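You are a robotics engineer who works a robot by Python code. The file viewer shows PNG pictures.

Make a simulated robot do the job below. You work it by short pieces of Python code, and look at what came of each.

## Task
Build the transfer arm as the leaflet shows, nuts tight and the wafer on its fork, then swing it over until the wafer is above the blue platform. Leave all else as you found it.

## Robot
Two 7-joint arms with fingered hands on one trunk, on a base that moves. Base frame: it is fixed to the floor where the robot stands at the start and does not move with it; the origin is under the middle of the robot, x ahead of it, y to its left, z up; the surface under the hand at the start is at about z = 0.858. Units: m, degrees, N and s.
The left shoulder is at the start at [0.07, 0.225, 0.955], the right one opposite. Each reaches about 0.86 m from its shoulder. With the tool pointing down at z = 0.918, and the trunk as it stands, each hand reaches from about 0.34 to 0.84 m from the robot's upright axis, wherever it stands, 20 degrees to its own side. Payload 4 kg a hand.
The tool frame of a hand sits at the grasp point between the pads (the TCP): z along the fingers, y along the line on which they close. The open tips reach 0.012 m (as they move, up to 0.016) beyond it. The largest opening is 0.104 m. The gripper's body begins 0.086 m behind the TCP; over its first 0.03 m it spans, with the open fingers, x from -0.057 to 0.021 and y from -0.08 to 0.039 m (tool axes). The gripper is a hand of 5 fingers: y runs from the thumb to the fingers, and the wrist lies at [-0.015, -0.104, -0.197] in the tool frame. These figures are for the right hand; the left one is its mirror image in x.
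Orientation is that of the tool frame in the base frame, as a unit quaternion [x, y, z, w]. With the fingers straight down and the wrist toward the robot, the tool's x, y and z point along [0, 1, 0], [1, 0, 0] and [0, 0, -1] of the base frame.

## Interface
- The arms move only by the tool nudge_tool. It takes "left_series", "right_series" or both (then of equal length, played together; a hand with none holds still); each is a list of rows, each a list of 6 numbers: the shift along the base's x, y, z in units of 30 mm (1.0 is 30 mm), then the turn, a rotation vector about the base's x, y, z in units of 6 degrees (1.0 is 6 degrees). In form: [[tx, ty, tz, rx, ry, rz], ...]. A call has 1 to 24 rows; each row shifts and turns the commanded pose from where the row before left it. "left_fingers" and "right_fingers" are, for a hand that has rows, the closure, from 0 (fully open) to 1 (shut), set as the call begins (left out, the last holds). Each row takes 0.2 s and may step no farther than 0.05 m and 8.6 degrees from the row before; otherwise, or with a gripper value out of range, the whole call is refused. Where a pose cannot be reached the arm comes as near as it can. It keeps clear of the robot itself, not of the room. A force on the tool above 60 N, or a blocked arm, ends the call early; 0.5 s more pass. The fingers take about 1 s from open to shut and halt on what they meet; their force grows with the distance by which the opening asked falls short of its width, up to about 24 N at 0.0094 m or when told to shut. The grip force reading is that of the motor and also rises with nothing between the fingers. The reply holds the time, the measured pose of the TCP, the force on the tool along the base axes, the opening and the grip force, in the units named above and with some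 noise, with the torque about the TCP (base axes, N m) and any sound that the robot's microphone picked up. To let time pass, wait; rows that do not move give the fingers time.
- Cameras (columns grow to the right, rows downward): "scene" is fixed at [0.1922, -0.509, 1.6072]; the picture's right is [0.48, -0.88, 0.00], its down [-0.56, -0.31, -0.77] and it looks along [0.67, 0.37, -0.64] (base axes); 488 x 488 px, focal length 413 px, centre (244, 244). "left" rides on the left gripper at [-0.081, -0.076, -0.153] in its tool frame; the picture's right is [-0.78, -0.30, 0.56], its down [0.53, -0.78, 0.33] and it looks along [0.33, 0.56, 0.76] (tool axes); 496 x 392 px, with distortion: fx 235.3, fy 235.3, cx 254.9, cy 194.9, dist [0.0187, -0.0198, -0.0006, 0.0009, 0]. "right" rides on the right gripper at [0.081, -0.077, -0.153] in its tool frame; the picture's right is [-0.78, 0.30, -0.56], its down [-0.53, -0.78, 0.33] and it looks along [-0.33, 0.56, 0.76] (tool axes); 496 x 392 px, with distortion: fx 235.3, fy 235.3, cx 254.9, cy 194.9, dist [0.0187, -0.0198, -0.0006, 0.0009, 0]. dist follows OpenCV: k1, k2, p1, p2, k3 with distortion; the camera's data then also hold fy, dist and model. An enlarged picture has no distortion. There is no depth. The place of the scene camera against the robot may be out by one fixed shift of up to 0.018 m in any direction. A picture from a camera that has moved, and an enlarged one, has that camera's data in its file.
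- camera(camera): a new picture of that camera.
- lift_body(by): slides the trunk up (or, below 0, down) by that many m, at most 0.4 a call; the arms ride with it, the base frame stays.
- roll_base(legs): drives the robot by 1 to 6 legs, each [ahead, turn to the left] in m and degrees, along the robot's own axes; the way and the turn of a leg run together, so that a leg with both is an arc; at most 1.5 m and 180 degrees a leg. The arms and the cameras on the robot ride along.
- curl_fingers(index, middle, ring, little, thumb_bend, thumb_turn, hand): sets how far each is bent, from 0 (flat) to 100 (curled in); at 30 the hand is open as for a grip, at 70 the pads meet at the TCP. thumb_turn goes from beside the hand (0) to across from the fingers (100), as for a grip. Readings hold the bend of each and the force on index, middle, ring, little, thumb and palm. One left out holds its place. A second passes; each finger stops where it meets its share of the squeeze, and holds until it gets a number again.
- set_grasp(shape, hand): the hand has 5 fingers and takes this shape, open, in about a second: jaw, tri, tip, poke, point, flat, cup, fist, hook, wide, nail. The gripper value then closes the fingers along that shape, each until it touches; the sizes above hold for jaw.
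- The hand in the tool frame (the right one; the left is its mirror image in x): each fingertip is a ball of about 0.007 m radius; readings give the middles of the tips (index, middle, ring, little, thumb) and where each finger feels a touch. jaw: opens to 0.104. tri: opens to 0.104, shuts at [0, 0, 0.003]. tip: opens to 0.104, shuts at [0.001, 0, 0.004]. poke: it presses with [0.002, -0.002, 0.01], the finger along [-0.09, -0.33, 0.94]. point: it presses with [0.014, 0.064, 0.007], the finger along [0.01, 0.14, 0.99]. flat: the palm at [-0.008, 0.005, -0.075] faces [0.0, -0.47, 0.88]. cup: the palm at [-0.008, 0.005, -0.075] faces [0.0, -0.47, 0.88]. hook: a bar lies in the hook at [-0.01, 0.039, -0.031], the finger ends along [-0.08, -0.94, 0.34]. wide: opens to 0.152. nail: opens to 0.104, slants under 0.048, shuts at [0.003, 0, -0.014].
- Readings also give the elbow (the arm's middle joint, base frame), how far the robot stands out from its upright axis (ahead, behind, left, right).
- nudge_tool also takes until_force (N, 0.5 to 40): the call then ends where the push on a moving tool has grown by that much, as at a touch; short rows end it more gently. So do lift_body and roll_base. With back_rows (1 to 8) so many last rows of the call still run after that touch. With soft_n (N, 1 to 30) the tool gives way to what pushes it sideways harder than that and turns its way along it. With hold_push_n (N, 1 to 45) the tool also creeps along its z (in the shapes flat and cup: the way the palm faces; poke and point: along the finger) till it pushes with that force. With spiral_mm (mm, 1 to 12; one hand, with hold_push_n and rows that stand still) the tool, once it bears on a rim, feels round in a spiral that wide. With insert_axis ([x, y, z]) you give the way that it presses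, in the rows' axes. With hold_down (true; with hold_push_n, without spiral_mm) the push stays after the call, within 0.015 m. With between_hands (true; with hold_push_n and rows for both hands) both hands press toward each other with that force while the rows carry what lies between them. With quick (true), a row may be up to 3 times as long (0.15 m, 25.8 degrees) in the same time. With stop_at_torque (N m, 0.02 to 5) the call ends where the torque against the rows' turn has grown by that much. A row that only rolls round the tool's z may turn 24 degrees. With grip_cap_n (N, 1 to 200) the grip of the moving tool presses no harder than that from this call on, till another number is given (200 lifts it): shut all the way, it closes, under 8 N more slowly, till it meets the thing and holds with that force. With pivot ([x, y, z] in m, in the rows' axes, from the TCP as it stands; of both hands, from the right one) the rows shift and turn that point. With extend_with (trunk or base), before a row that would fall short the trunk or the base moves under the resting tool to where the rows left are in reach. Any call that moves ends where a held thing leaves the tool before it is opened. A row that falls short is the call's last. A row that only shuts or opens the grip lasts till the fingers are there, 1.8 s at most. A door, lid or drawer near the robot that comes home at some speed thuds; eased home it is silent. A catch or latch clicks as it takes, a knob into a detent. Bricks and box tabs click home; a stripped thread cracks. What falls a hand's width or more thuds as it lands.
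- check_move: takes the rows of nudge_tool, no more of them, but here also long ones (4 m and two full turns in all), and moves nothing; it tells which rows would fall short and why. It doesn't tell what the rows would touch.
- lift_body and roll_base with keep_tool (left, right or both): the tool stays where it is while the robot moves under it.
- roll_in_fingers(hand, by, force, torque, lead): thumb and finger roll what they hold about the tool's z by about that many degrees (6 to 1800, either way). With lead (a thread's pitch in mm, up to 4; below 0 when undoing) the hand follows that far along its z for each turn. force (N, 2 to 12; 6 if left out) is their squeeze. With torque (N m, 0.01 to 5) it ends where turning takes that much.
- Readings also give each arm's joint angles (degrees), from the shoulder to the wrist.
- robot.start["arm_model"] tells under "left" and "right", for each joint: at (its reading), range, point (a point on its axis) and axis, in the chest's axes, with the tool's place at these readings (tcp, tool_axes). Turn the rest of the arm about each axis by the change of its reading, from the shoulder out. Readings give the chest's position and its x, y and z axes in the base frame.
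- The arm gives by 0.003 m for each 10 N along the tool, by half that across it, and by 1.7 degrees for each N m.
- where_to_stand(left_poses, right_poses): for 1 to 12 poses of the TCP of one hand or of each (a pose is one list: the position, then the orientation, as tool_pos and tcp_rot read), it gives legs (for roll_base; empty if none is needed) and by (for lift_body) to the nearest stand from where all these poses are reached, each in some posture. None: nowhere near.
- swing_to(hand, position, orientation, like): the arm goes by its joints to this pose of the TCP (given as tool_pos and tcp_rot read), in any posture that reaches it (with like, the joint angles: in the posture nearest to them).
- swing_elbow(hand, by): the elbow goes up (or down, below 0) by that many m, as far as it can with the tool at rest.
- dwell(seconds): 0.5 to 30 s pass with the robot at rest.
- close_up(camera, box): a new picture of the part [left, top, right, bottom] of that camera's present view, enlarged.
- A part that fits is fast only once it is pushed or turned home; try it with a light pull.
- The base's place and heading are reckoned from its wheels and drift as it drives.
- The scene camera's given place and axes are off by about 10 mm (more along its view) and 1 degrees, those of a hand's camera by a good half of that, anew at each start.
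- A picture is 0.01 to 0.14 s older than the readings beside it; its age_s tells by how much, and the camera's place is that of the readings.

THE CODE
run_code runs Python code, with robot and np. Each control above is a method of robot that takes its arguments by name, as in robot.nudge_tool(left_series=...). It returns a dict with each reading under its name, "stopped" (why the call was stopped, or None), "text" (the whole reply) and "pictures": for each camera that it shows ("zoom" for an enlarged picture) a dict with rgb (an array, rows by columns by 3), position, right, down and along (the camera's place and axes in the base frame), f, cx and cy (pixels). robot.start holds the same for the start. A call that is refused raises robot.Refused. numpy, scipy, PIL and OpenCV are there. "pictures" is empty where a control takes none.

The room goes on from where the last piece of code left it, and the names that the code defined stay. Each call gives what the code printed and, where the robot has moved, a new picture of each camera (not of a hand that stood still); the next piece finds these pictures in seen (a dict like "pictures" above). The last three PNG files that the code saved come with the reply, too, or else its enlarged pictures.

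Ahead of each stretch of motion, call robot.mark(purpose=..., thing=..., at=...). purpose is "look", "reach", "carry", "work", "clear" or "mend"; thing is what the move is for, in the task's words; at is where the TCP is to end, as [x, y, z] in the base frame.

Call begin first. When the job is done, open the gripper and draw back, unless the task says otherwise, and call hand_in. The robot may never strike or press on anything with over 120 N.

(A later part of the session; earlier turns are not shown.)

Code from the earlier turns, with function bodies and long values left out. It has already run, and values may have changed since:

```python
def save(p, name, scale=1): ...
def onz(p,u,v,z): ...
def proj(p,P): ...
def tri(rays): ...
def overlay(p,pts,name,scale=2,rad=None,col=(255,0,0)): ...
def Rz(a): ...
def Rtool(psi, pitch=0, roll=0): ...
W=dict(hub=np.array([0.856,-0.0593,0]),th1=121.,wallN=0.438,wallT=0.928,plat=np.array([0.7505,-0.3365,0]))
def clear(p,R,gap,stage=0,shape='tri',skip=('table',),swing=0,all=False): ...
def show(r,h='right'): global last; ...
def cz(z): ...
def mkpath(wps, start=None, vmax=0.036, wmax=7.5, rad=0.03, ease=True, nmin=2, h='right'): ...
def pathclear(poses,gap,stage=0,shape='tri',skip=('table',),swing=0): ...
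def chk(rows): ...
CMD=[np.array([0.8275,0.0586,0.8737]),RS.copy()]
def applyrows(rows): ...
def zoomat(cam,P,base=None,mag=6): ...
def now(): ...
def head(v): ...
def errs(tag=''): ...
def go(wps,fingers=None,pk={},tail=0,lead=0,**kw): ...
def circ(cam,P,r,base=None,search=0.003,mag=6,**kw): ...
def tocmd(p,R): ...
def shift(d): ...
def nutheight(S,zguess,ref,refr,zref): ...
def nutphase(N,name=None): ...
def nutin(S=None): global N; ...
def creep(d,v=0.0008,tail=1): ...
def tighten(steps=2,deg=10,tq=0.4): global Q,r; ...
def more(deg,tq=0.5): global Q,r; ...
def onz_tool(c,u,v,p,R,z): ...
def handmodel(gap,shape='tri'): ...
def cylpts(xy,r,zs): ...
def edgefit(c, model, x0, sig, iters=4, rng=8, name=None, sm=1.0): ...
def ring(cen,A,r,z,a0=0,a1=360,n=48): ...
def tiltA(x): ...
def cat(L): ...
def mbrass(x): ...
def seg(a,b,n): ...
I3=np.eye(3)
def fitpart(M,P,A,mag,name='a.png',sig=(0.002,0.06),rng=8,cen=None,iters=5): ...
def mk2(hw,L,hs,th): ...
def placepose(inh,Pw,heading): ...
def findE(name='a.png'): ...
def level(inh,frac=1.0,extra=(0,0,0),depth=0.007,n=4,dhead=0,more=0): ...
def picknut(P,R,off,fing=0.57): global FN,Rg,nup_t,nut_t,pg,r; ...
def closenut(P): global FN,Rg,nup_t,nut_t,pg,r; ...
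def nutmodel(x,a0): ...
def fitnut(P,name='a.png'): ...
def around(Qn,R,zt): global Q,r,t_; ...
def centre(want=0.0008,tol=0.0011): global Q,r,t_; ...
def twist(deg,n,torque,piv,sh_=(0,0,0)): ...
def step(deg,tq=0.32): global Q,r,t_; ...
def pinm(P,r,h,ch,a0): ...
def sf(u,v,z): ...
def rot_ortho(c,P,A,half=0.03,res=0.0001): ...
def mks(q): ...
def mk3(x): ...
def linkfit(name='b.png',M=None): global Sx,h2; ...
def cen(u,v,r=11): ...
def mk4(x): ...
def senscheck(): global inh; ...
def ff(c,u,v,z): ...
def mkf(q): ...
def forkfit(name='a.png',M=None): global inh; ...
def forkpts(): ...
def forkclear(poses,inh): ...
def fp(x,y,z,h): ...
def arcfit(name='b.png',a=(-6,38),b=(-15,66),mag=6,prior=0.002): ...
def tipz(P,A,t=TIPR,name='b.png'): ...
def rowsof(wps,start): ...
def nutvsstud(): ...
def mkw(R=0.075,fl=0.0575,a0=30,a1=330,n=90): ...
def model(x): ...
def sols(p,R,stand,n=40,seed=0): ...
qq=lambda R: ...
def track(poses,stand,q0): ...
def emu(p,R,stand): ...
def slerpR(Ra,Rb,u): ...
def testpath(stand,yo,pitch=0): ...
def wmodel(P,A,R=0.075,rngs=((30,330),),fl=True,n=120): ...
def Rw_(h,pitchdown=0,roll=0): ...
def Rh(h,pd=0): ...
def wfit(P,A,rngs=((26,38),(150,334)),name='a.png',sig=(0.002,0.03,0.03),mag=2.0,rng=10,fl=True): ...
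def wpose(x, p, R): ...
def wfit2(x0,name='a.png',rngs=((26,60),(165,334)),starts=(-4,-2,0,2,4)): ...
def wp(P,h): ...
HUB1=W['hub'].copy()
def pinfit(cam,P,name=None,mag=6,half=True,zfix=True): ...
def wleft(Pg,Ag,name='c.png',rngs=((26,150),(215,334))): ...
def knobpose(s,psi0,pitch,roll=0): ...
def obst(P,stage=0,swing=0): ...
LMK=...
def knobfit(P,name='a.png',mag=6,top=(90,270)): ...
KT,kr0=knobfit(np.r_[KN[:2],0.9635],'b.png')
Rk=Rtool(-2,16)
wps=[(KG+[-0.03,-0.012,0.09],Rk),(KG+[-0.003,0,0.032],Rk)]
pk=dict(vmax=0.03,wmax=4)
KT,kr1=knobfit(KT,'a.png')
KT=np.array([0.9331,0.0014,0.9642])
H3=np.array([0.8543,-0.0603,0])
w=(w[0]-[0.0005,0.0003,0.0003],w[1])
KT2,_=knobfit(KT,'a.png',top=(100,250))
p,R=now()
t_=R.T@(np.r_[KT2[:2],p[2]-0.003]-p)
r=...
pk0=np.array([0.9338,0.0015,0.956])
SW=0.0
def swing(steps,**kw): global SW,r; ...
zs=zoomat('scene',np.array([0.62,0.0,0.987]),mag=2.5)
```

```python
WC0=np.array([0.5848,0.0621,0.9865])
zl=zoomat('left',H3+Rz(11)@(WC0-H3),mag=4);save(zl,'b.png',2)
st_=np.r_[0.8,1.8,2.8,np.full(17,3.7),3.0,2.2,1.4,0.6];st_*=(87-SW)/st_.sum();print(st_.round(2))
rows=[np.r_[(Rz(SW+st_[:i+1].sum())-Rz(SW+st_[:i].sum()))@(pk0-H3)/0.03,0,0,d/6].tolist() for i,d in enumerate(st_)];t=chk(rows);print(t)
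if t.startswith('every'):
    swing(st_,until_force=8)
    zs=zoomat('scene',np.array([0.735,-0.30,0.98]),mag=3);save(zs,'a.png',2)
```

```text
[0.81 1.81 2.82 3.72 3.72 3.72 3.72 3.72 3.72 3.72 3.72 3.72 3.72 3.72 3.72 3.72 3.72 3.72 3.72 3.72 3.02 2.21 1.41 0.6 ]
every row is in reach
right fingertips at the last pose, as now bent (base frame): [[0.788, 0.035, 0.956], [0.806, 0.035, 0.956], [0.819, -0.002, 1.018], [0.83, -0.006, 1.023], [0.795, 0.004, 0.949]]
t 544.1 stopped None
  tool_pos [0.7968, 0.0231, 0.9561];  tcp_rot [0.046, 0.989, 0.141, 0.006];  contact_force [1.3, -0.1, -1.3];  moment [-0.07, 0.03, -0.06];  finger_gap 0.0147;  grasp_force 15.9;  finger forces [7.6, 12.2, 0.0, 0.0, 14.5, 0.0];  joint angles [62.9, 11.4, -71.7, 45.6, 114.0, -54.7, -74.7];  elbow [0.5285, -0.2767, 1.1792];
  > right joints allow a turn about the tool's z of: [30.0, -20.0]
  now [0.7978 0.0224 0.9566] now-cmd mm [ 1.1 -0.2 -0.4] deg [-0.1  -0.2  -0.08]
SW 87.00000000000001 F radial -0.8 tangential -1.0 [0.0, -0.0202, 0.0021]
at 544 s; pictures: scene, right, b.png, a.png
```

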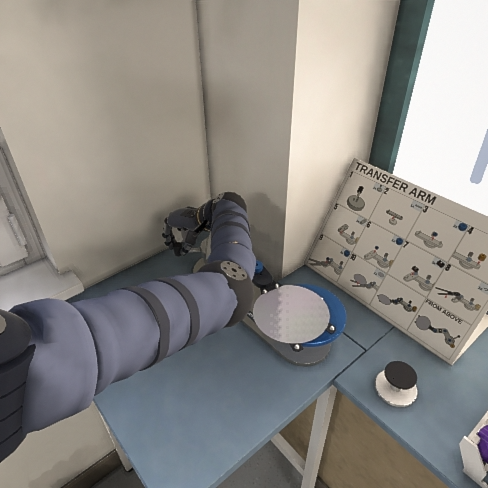

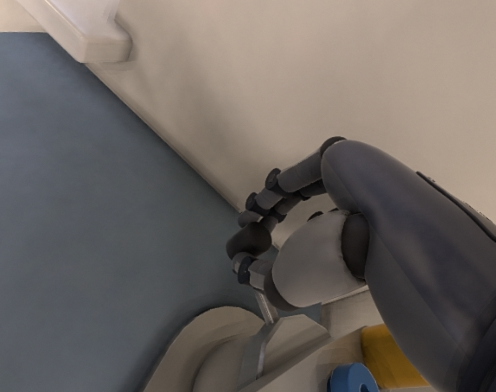

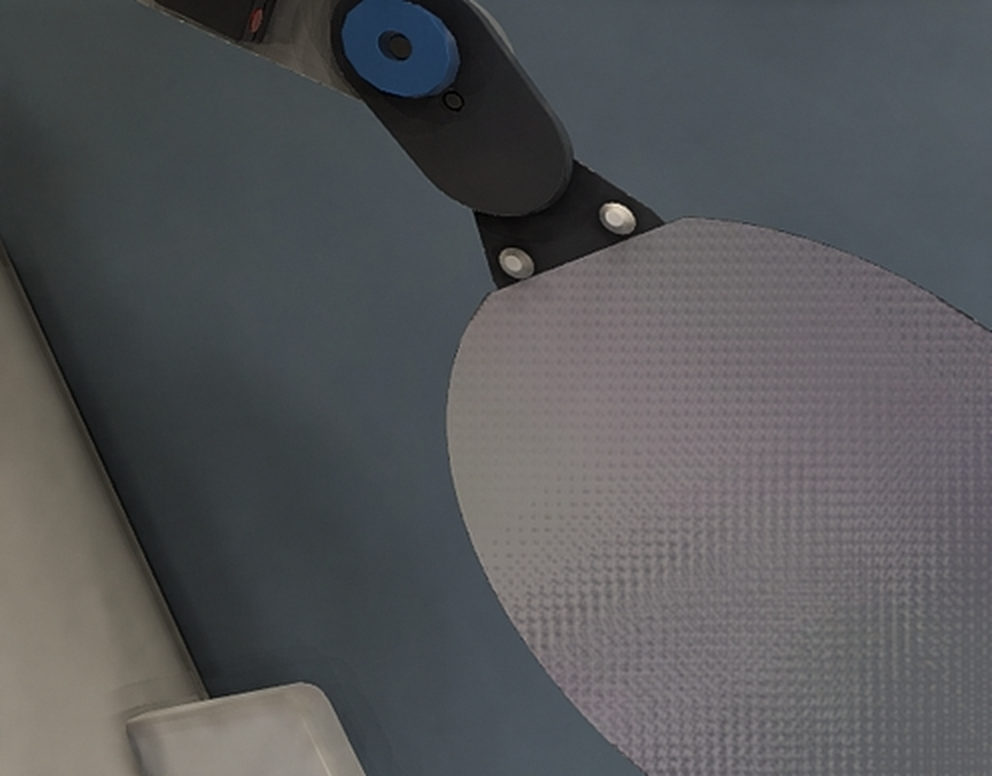

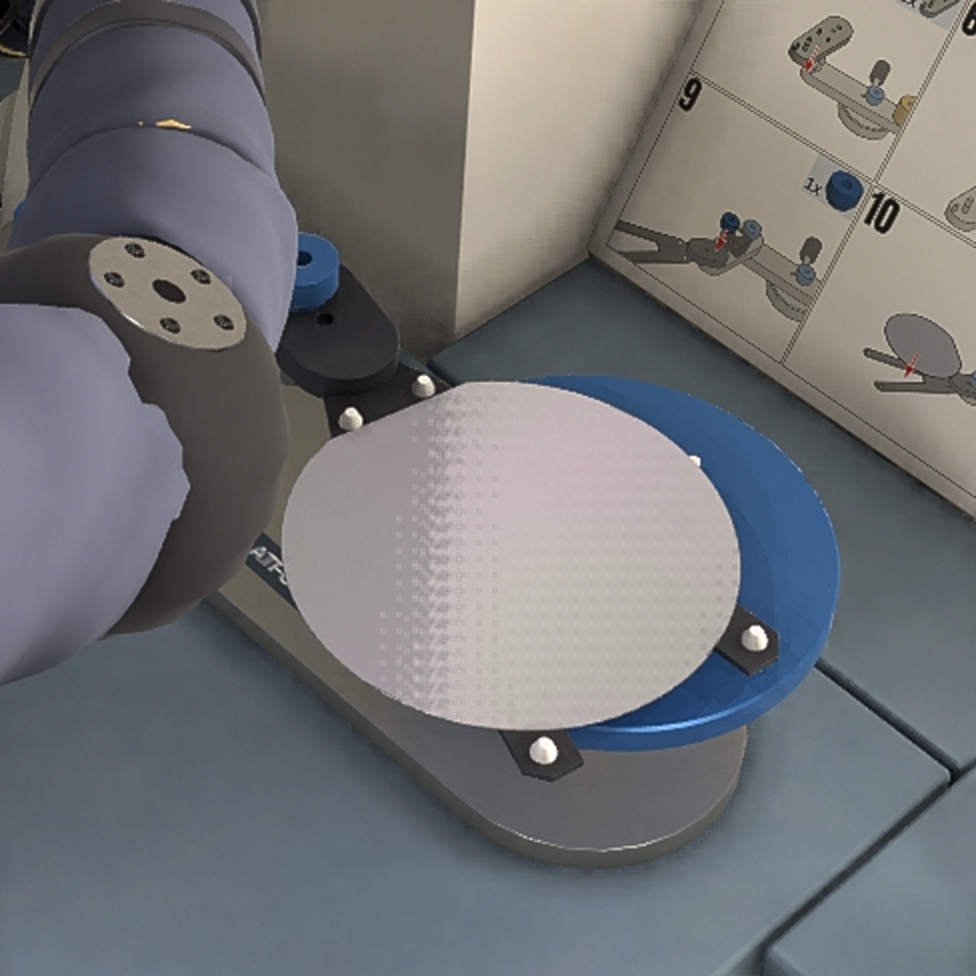

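```python
PL=np.r_[W['plat'][:2],0.9635]
def overplat(cam,s,name,arc,mag=3.5,zw=0.9865):
    Pw=H3+Rz(s)@(WC0-H3);z=zoomat(cam,(Pw+PL)/2,mag=mag)
    if z is None: print(cam,'not in view');return
    c=cz(z);A=Rz(-27.5+s)
    x,sd,e=edgefit(c,lambda x:wmodel(np.r_[Pw[:2]+x[:2],zw],Rz(np.degrees(x[2]))@A,0.075,((26,334),)),[0,0,0],[.005,.005,.03],iters=8,rng=20)
    Q=np.r_[Pw[:2]+x[:2],zw];pts=wmodel(Q,Rz(np.degrees(x[2]))@A,0.075,((26,334),))[0][::2]
    y,sd2,e2=edgefit(c,lambda y:ring(PL+np.r_[y,0],I3,0.079,-0.0005,arc[0],arc[1],50),[0,0],[.003,.003],iters=6,rng=10);P2=PL+np.r_[y,0]
    overlay(c,np.r_[pts,ring(P2,I3,0.079,-0.0005,arc[0],arc[1],30)[0]],name)
    print(cam,'wafer',Q,'err %.2f'%e,'platform',P2,'err %.2f'%e2,'offset mm',((P2-Q)[:2]*1000).round(1),'deg to go %.2f'%((head(P2-H3)-head(Q-H3)+180)%360-180));return Q,P2,c
o1=overplat('scene',86,'a.png',(-75,50))
o2=overplat('left',86,'b.png',(-80,40))
```

```text
scene wafer [ 0.7107 -0.3188  0.9865] err 0.24 platform [ 0.7473 -0.3396  0.9635] err 0.25 offset mm [ 36.6 -20.7] deg to go 8.09
left not in view
at 544 s; pictures: a.png
```

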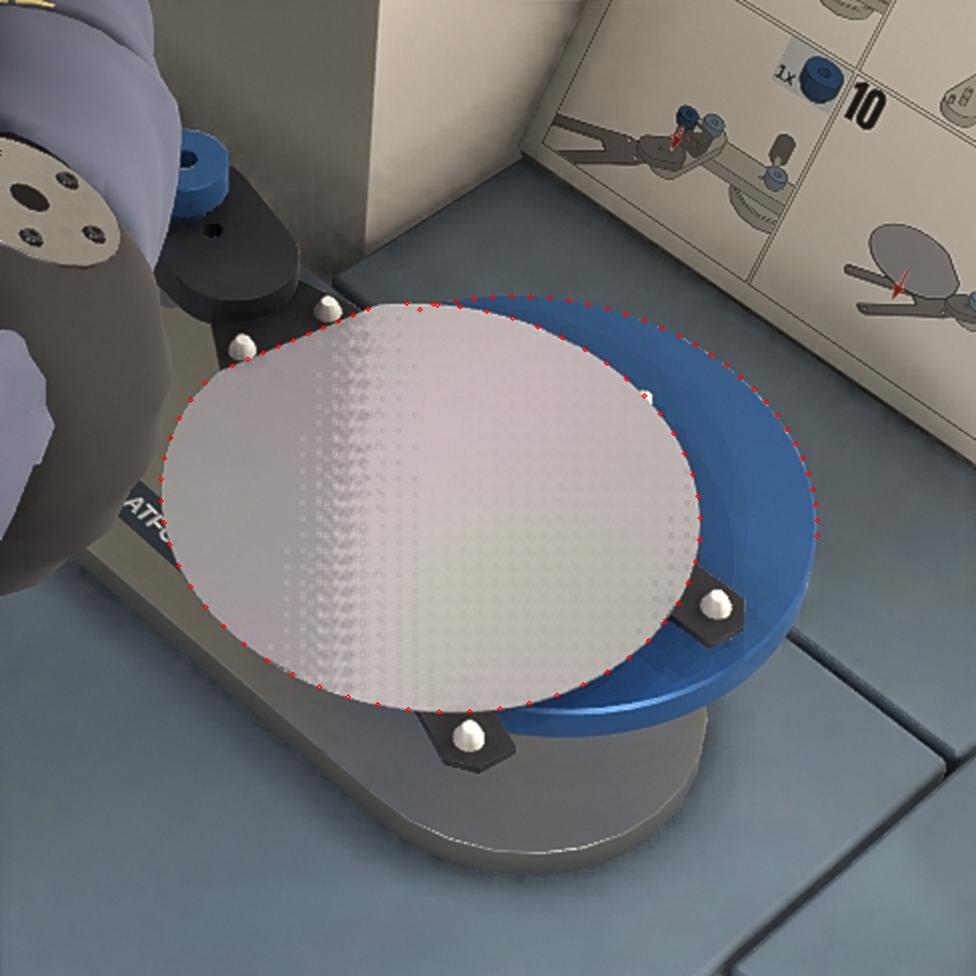

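```python
swing([0.5,1.0,1.4,1.5,1.4,1.1,0.7,0.4],until_force=5)
o1=overplat('scene',93,'a.png',(-60,50))
```

```text
t 546.0 stopped stopped in row 7 (right hand): the force on the tool changed by as much as was asked; the commanded pose now lies on the row's line, as far along as the tool got
  tool_pos [0.7894, 0.0185, 0.9558];  tcp_rot [-0.01, 0.99, 0.138, -0.003];  contact_force [1.8, -0.8, -0.5];  moment [-0.04, -0.01, 0.02];  finger_gap 0.0148;  grasp_force 16.0;  finger forces [5.4, 9.6, 0.1, 0.1, 14.4, 0.0];  joint angles [63.6, 9.4, -70.4, 40.6, 115.3, -62.0, -81.5];  elbow [0.5343, -0.2652, 1.183];
  > right joints allow a turn about the tool's z of: [40.0, -10.0]
  > heard: click
  > stopped in row 7 (right hand): the force on the tool changed by as much as was asked; the commanded pose now lies on the row's line, as far along as the tool got
  now [0.7901 0.0185 0.9565] now-cmd mm [0. 0. 0.] deg [0. 0. 0.]
SW 93.28043569128536 F radial -1.8 tangential -0.9 [-0.0002, -0.0194, 0.0018]
scene wafer [ 0.7314 -0.3293  0.9865] err 0.24 platform [ 0.7475 -0.3378  0.9635] err 0.23 offset mm [16.1 -8.5] deg to go 3.50
at 546 s; pictures: scene, right, a.png
```

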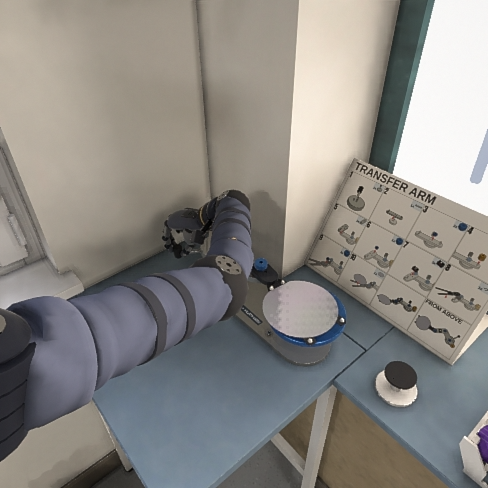

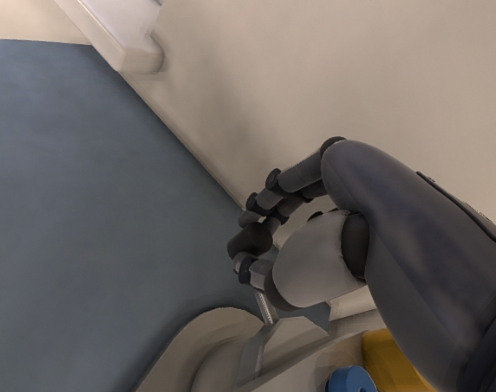

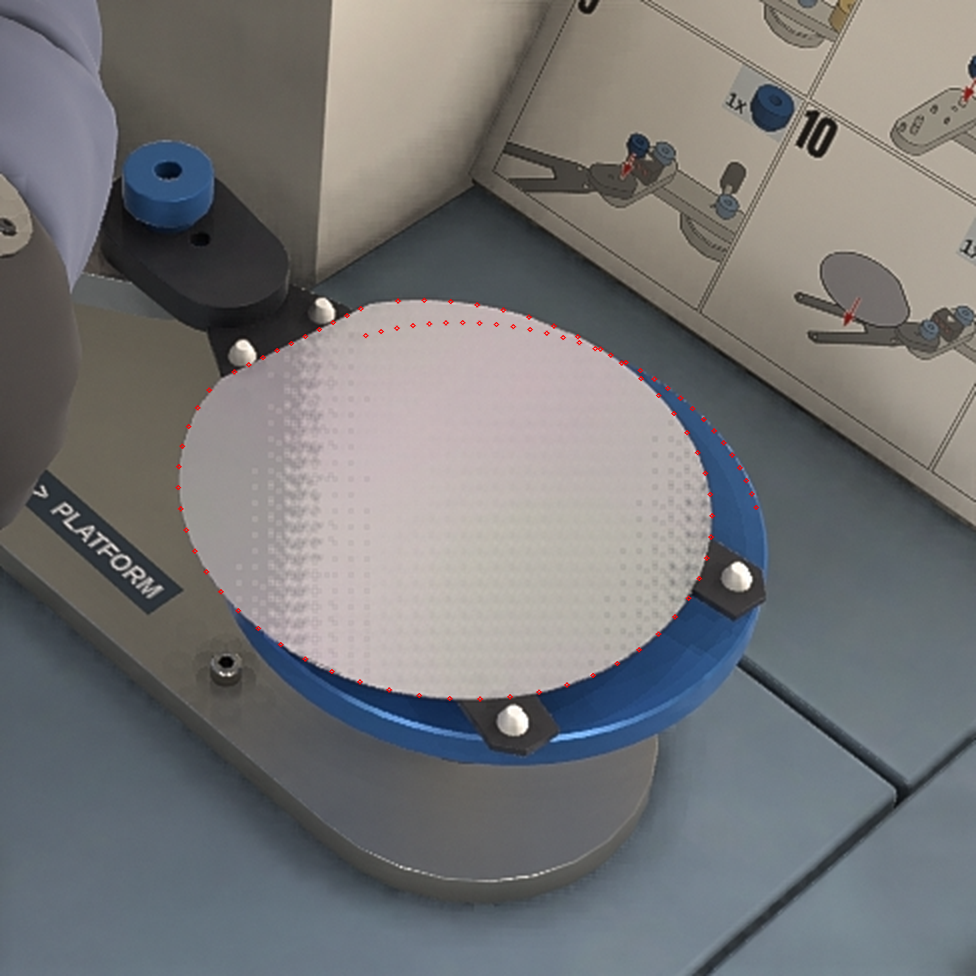

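```python
def wafer_now(name='a.png',s=90):
    Pw=H3+Rz(s)@(WC0-H3);z=zoomat('scene',Pw,mag=4);c=cz(z);A=Rz(-27.5+s)
    x,sd,e=edgefit(c,lambda x:wmodel(np.r_[Pw[:2]+x[:2],0.9865],Rz(np.degrees(x[2]))@A,0.075,((26,334),)),[0,0,0],[.005,.005,.03],iters=8,rng=20,name=name)
    Q=np.r_[Pw[:2]+x[:2],0.9865];print('wafer',Q,'heading from hub %.2f'%(head(Q-np.r_[HUB1[:2],0])%360),'to platform mm',((PLs-Q)[:2]*1000).round(1),'err %.2f'%e);return Q
PLs=np.array([0.7470,-0.3393,0.9635])
Q0=wafer_now()
swing([0.5,0.6,0.6,0.6,0.6,0.6,0.5],until_force=7)
Q1=wafer_now()
```

```text
wafer [ 0.7314 -0.3293  0.9865] heading from hub 245.36 to platform mm [ 15.6 -10. ] err 0.24
t 547.4 stopped stopped in row 4 (right hand): the force on the tool changed by as much as was asked; the commanded pose now lies on the row's line, as far along as the tool got
  tool_pos [0.7891, 0.0181, 0.9559];  tcp_rot [-0.025, 0.99, 0.141, -0.004];  contact_force [3.7, 0.3, -0.4];  moment [-0.06, 0.0, -0.04];  finger_gap 0.0149;  grasp_force 15.8;  finger forces [5.9, 11.2, 0.0, 0.0, 13.7, 0.0];  joint angles [63.8, 8.4, -69.7, 38.5, 115.6, -64.1, -83.9];  elbow [0.5348, -0.2609, 1.1832];
  > right joints allow a turn about the tool's z of: [40.0, -10.0]
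  > stopped in row 4 (right hand): the force on the tool changed by as much as was asked; the commanded pose now lies on the row's line, as far along as the tool got
  now [0.79   0.0179 0.9559] now-cmd mm [0. 0. 0.] deg [0. 0. 0.]
SW 95.108962850713 F radial -2.1 tangential -3.0 [-0.0002, -0.0194, 0.0018]
wafer [ 0.7314 -0.3293  0.9865] heading from hub 245.37 to platform mm [ 15.6 -10. ] err 0.23
at 547 s; pictures: scene, a.png
```

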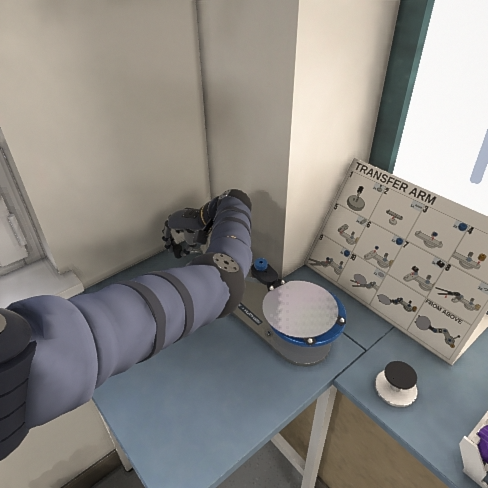

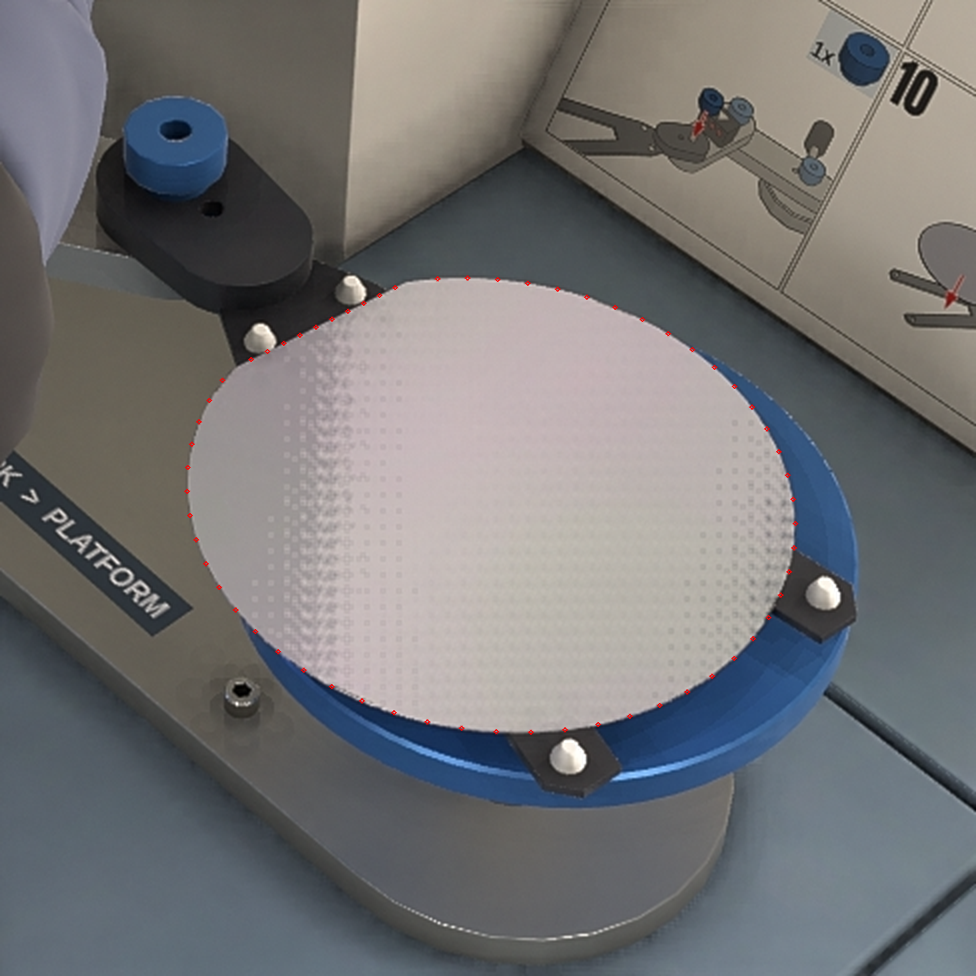

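```python
p0,R0=CMD[0].copy(),CMD[1].copy()
endp=np.array([0.66,0.02,1.13]);endR=Rtool(75,8)
robot.mark(purpose='clear',thing='swing knob',at=endp.tolist())
r=robot.nudge_tool(right_series=[[0]*6]*2,right_fingers=0.60);show(r)
wps=[(p0+[0,0,0.05],R0),(p0+[-0.03,0,0.12],R0),(endp,endR)]
pk=dict(vmax=0.03,wmax=4,rad=0.02)
rows,poses=mkpath(wps,tuple(CMD),**pk);print([round(clear(a,b,0.042,8,swing=90)[0],3) for a,b in poses]);t=chk(rows);print(t)
if t.startswith('every'):
    r=go(wps,pk=pk)
    Q2=wafer_now('a.png')
    zl=zoomat('left',np.array([0.80,-0.13,0.99]),mag=2.6)
    if zl: save(zl,'b.png',2)
    zs=zoomat('scene',np.array([0.79,-0.16,0.98]),mag=2.6);save(zs,'c.png',2)
```

```text
t 548.9 stopped None
  tool_pos [0.7865, 0.0177, 0.9572];  tcp_rot [-0.03, 0.99, 0.14, -0.006];  contact_force [-0.1, 0.6, -0.5];  moment [0.02, 0.0, 0.0];  finger_gap 0.0417;  grasp_force 0.1;  finger forces [0.1, 0.2, 0.1, 0.1, 0.0, 0.0];  joint angles [63.9, 8.3, -69.7, 38.3, 115.7, -64.6, -84.2];  elbow [0.5335, -0.2572, 1.1869];
  > right joints allow a turn about the tool's z of: [40.0, -10.0]
[0.007, 0.021, 0.046, 0.072, 0.095, 0.1, 0.105, 0.11, 0.116, 0.12, 0.122]
every row is in reach
right fingertips at the last pose, as now bent (base frame): [[0.658, 0.049, 1.131], [0.675, 0.044, 1.131], [0.679, -0.001, 1.185], [0.69, -0.006, 1.191], [0.652, -0.008, 1.124]]
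t 551.6 stopped None
  tool_pos [0.6587, 0.021, 1.1315];  tcp_rot [0.128, 0.989, 0.07, 0.007];  contact_force [0.4, -0.3, 0.5];  moment [0.01, -0.01, 0.02];  finger_gap 0.0417;  grasp_force 0.0;  finger forces [0.0, 0.0, 0.1, 0.0, 0.0, 0.0];  joint angles [81.9, 33.2, -81.5, 105.1, 89.2, -50.7, -6.2];  elbow [0.5177, -0.3942, 1.2832];
  > right joints allow a turn about the tool's z of: [170.0, -160.0]
  now [0.6589 0.0206 1.132 ] now-cmd mm [-1.1  0.6  2. ] deg [0.1  0.19 0.23]
wafer [ 0.7315 -0.3291  0.9865] heading from hub 245.36 to platform mm [ 15.5 -10.2] err 0.14
at 552 s; pictures: scene, right, a.png, b.png, c.png
```

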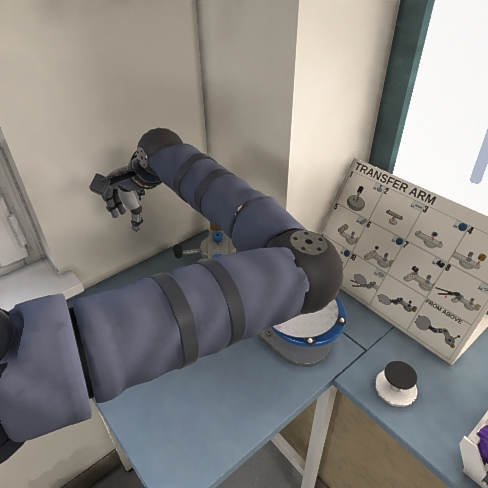

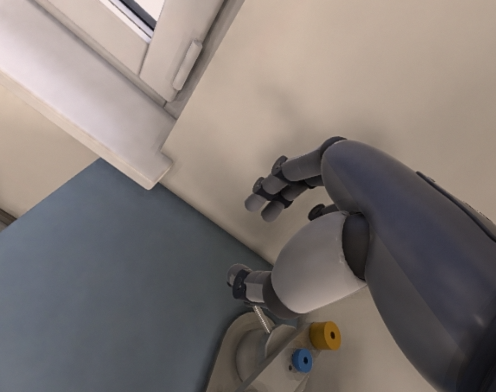

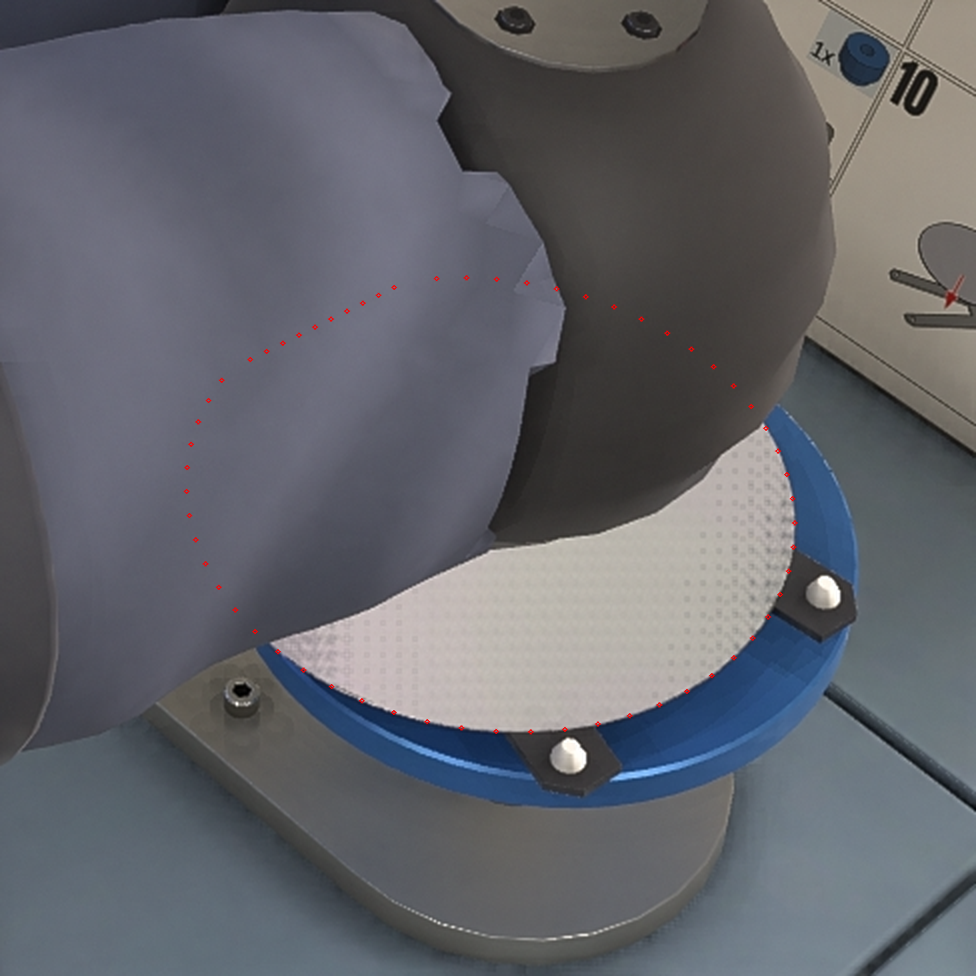

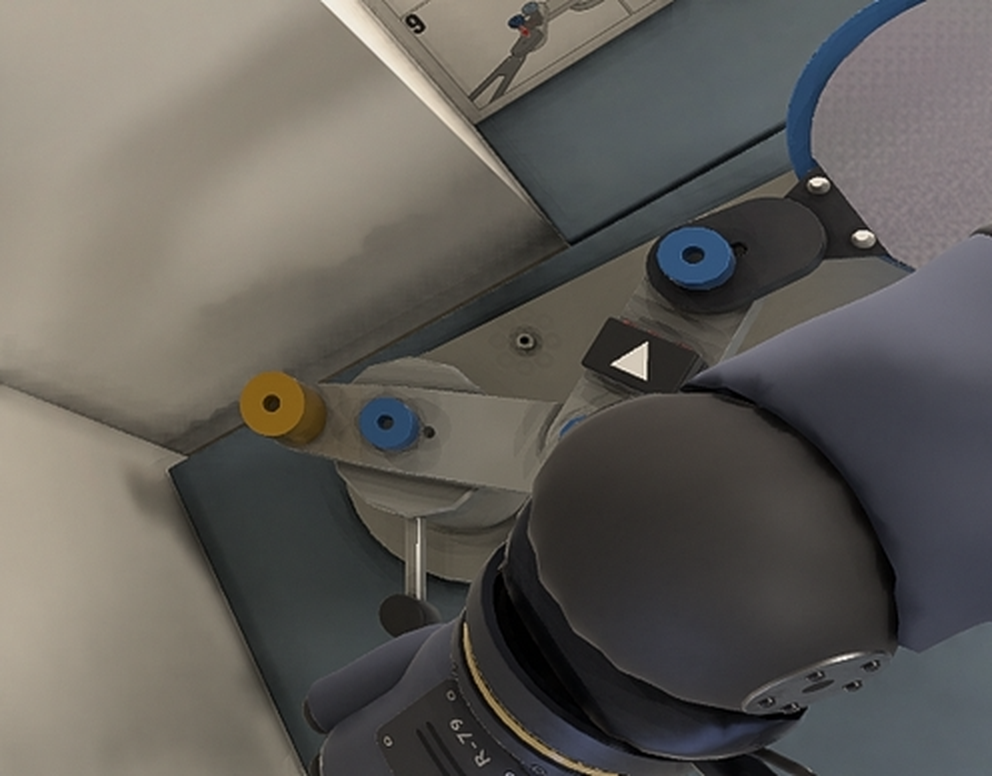

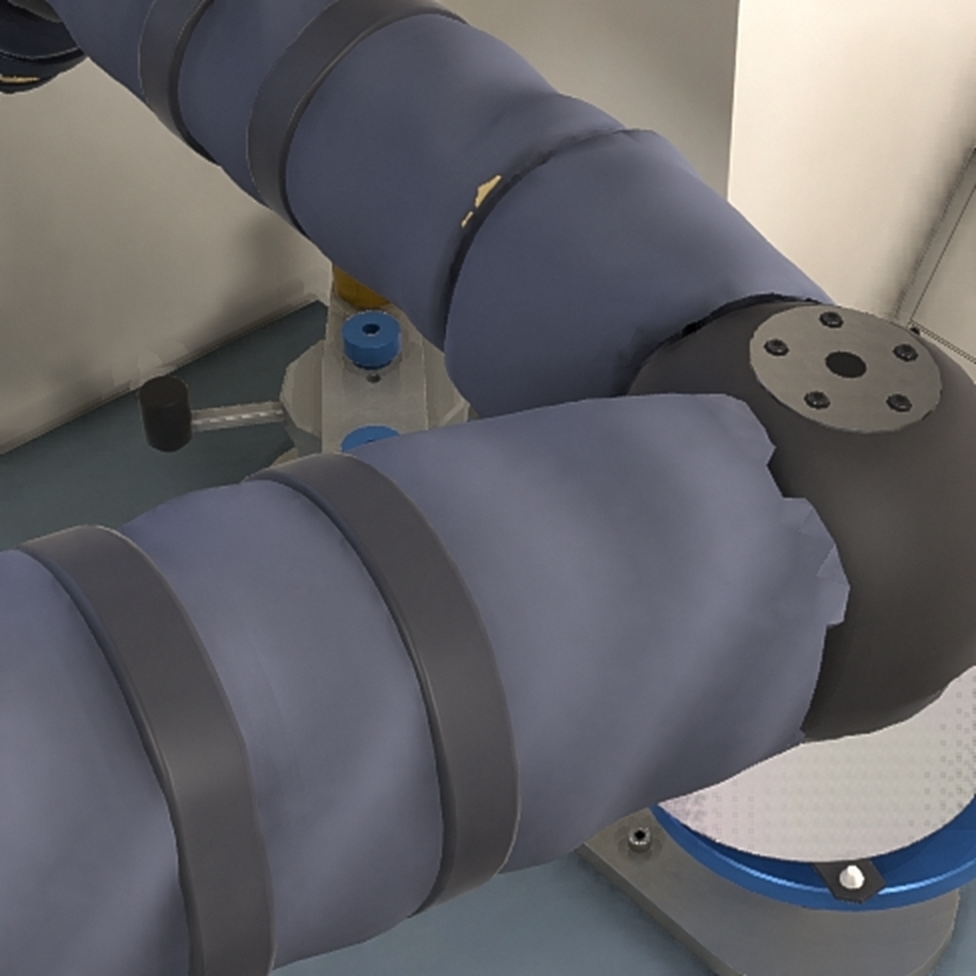

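```python
endp=np.array([0.56,-0.03,1.15]);endR=Rtool(45,5)
robot.mark(purpose='clear',thing='transfer arm',at=endp.tolist())
rows,poses=mkpath([(endp,endR)],tuple(CMD),vmax=0.03,wmax=6);t=chk(rows);print(t,pathclear(poses,0.104,8,swing=90))
if t.startswith('every'):
    r=go([(endp,endR)],fingers=0.0,pk=dict(vmax=0.03,wmax=6))
zl=zoomat('left',np.array([0.79,-0.15,0.99]),mag=2.3)
if zl: save(zl,'b.png',2)
Q2=wafer_now('a.png')
zs=zoomat('scene',np.array([0.735,-0.54,0.89]),mag=3);save(zs,'c.png',2)
print(onz(cz(zs),*proj(cz(zs),np.array([0.7315,-0.5425,0.909])),0.909),proj(cz(zs),np.array([0.7315,-0.5425,0.909]))*2)
```

```text
every row is in reach
right fingertips at the last pose, as now bent (base frame): [[0.573, -0.005, 1.15], [0.585, -0.017, 1.149], [0.569, -0.057, 1.206], [0.575, -0.066, 1.212], [0.539, -0.051, 1.145]] (0.1128, 'wall', 0, 7)
t 553.5 stopped None
  tool_pos [0.5577, -0.0308, 1.1506];  tcp_rot [0.379, 0.924, 0.043, 0.015];  contact_force [-0.2, -0.3, -0.2];  moment [0.04, 0.03, -0.02];  finger_gap 0.0985;  grasp_force 0.0;  finger forces [0.0, 0.0, 0.0, 0.0, 0.1, 0.0];  joint angles [86.0, 42.6, -82.1, 138.1, 58.9, -68.5, 54.2];  elbow [0.4894, -0.4384, 1.3054];
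  > right joints allow a turn about the tool's z of: [110.0, -220.0]
  now [ 0.558  -0.0317  1.1511] now-cmd mm [-2.  -1.7  1.1] deg [0.26 0.07 0.38]
wafer [ 0.7457 -0.3198  0.9865] heading from hub 247.20 to platform mm [  1.3 -19.5] err 0.09
[ 0.7315 -0.5425  0.909 ] [506.6288 467.1156]
at 553 s; pictures: scene, right, b.png, a.png, c.png
```

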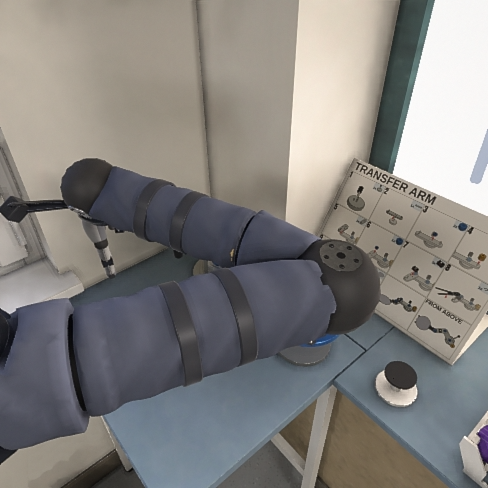

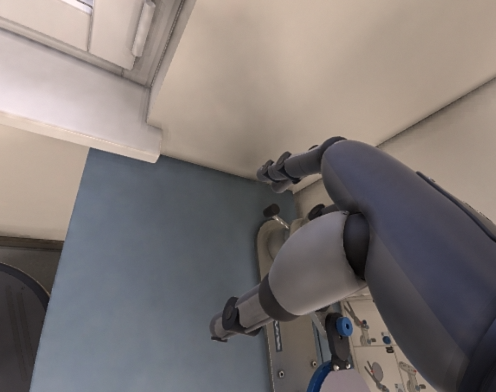

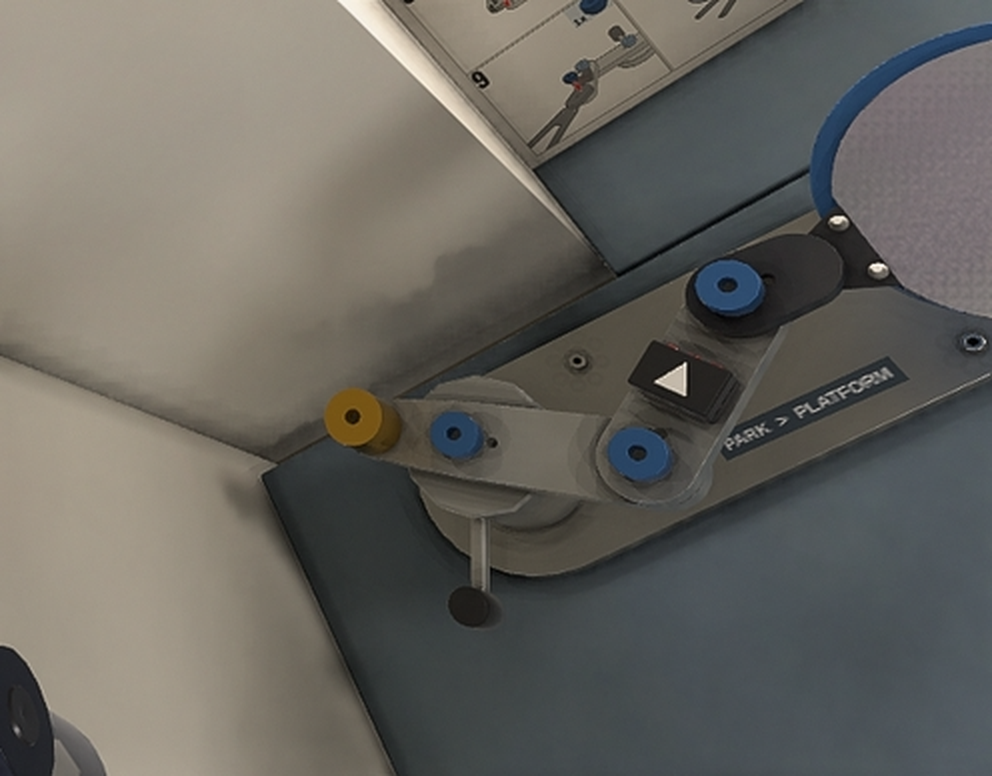

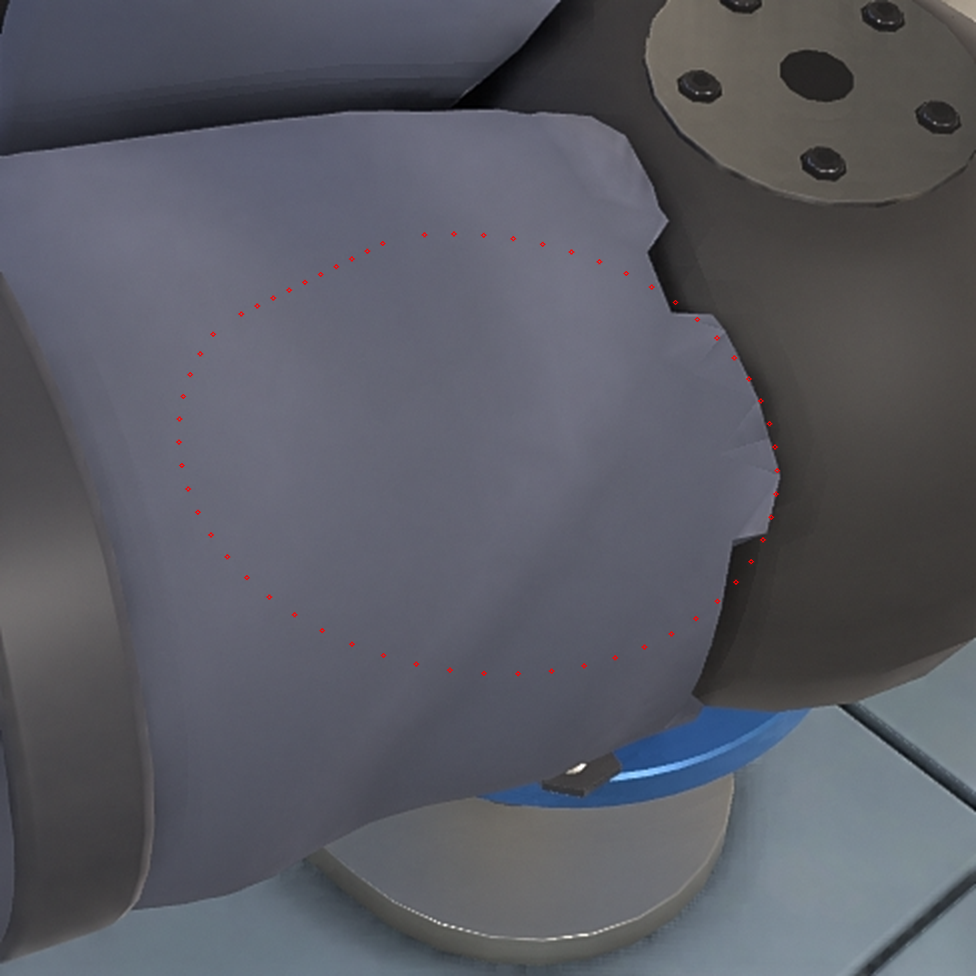

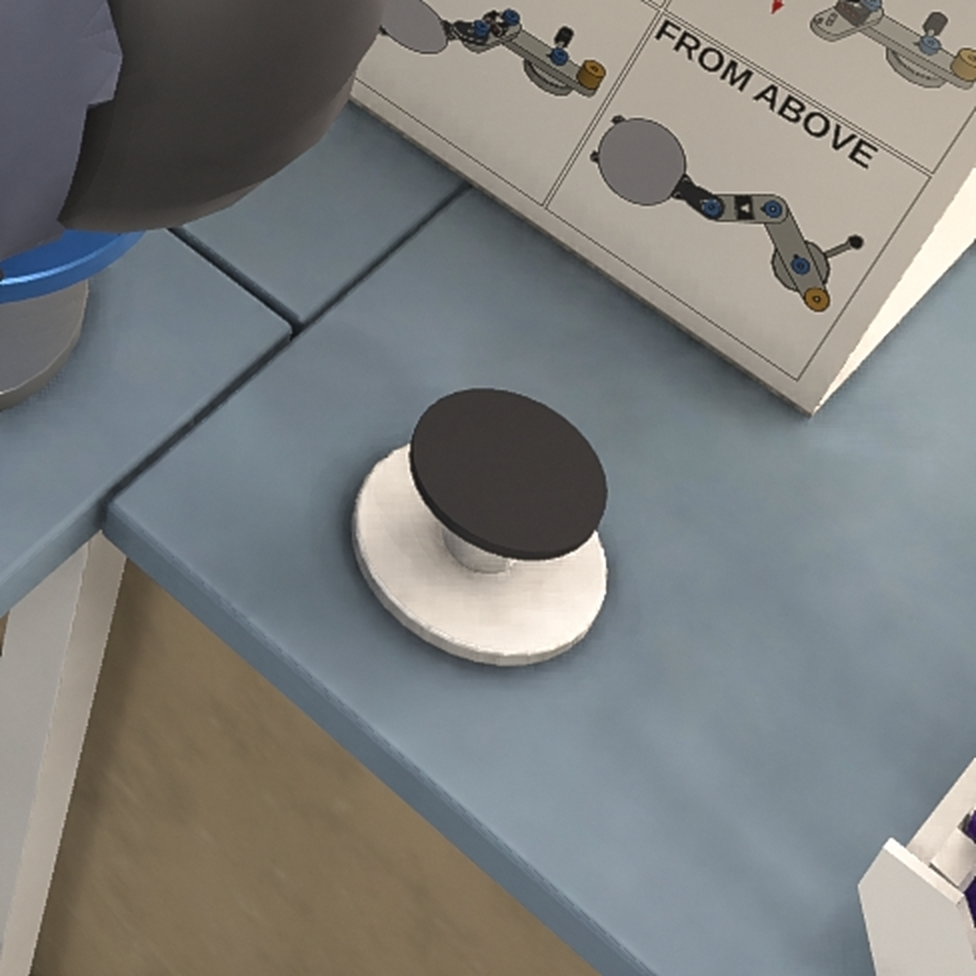

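```python
z=zoomat('left',np.array([0.765,-0.29,0.98]),mag=4);c=cz(z)
Pw=np.array([0.7314,-0.3293,0.9865]);A=Rz(62.5)
def vis(M):
    uv=proj(c,M[0]);H_,W_=c['rgb'].shape[:2];k=(uv[:,0]>8)&(uv[:,0]<W_-8)&(uv[:,1]>8)&(uv[:,1]<H_-8);return k
k=vis(wmodel(Pw,A))
x,sd,e=edgefit(c,lambda x:tuple(m[k] for m in wmodel(Pw+np.r_[x,0],A)),[0,0],[.004,.004],iters=7,rng=14)
y,sd2,e2=edgefit(c,lambda y:ring(PLs+np.r_[y,0],I3,0.079,-0.0005,-35,65,50),[0,0],[.003,.003],iters=6,rng=10)
print('wafer',Pw+np.r_[x,0],e,'platform',PLs+np.r_[y,0],e2,'offset mm',np.linalg.norm((PLs+np.r_[y,0]-Pw-np.r_[x,0])[:2])*1000)
overlay(c,np.r_[wmodel(Pw+np.r_[x,0],A)[0][::2],ring(PLs+np.r_[y,0],I3,0.079,-0.0005,-35,65,25)[0]],'a.png')
```

```text
wafer [ 0.7306 -0.3298  0.9865] 0.12517384991225963 platform [ 0.7466 -0.3383  0.9635] 0.21645591655140647 offset mm 18.097827652106165
at 553 s; pictures: a.png
```

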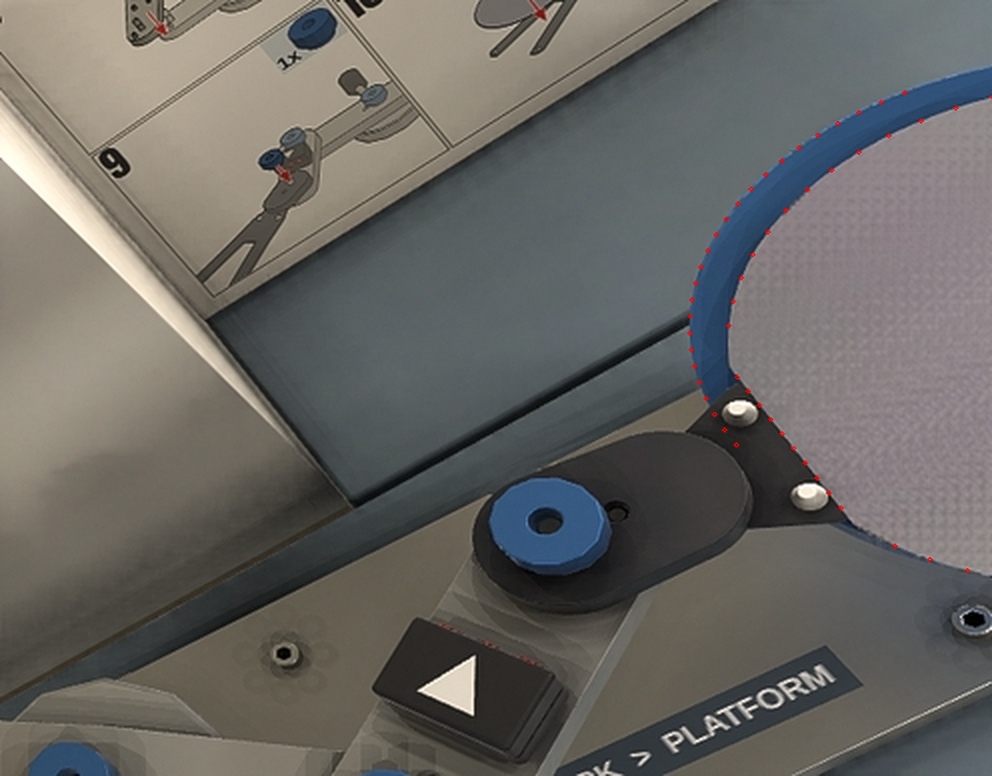

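Request:
hand_in()

```text
Handed in.
```

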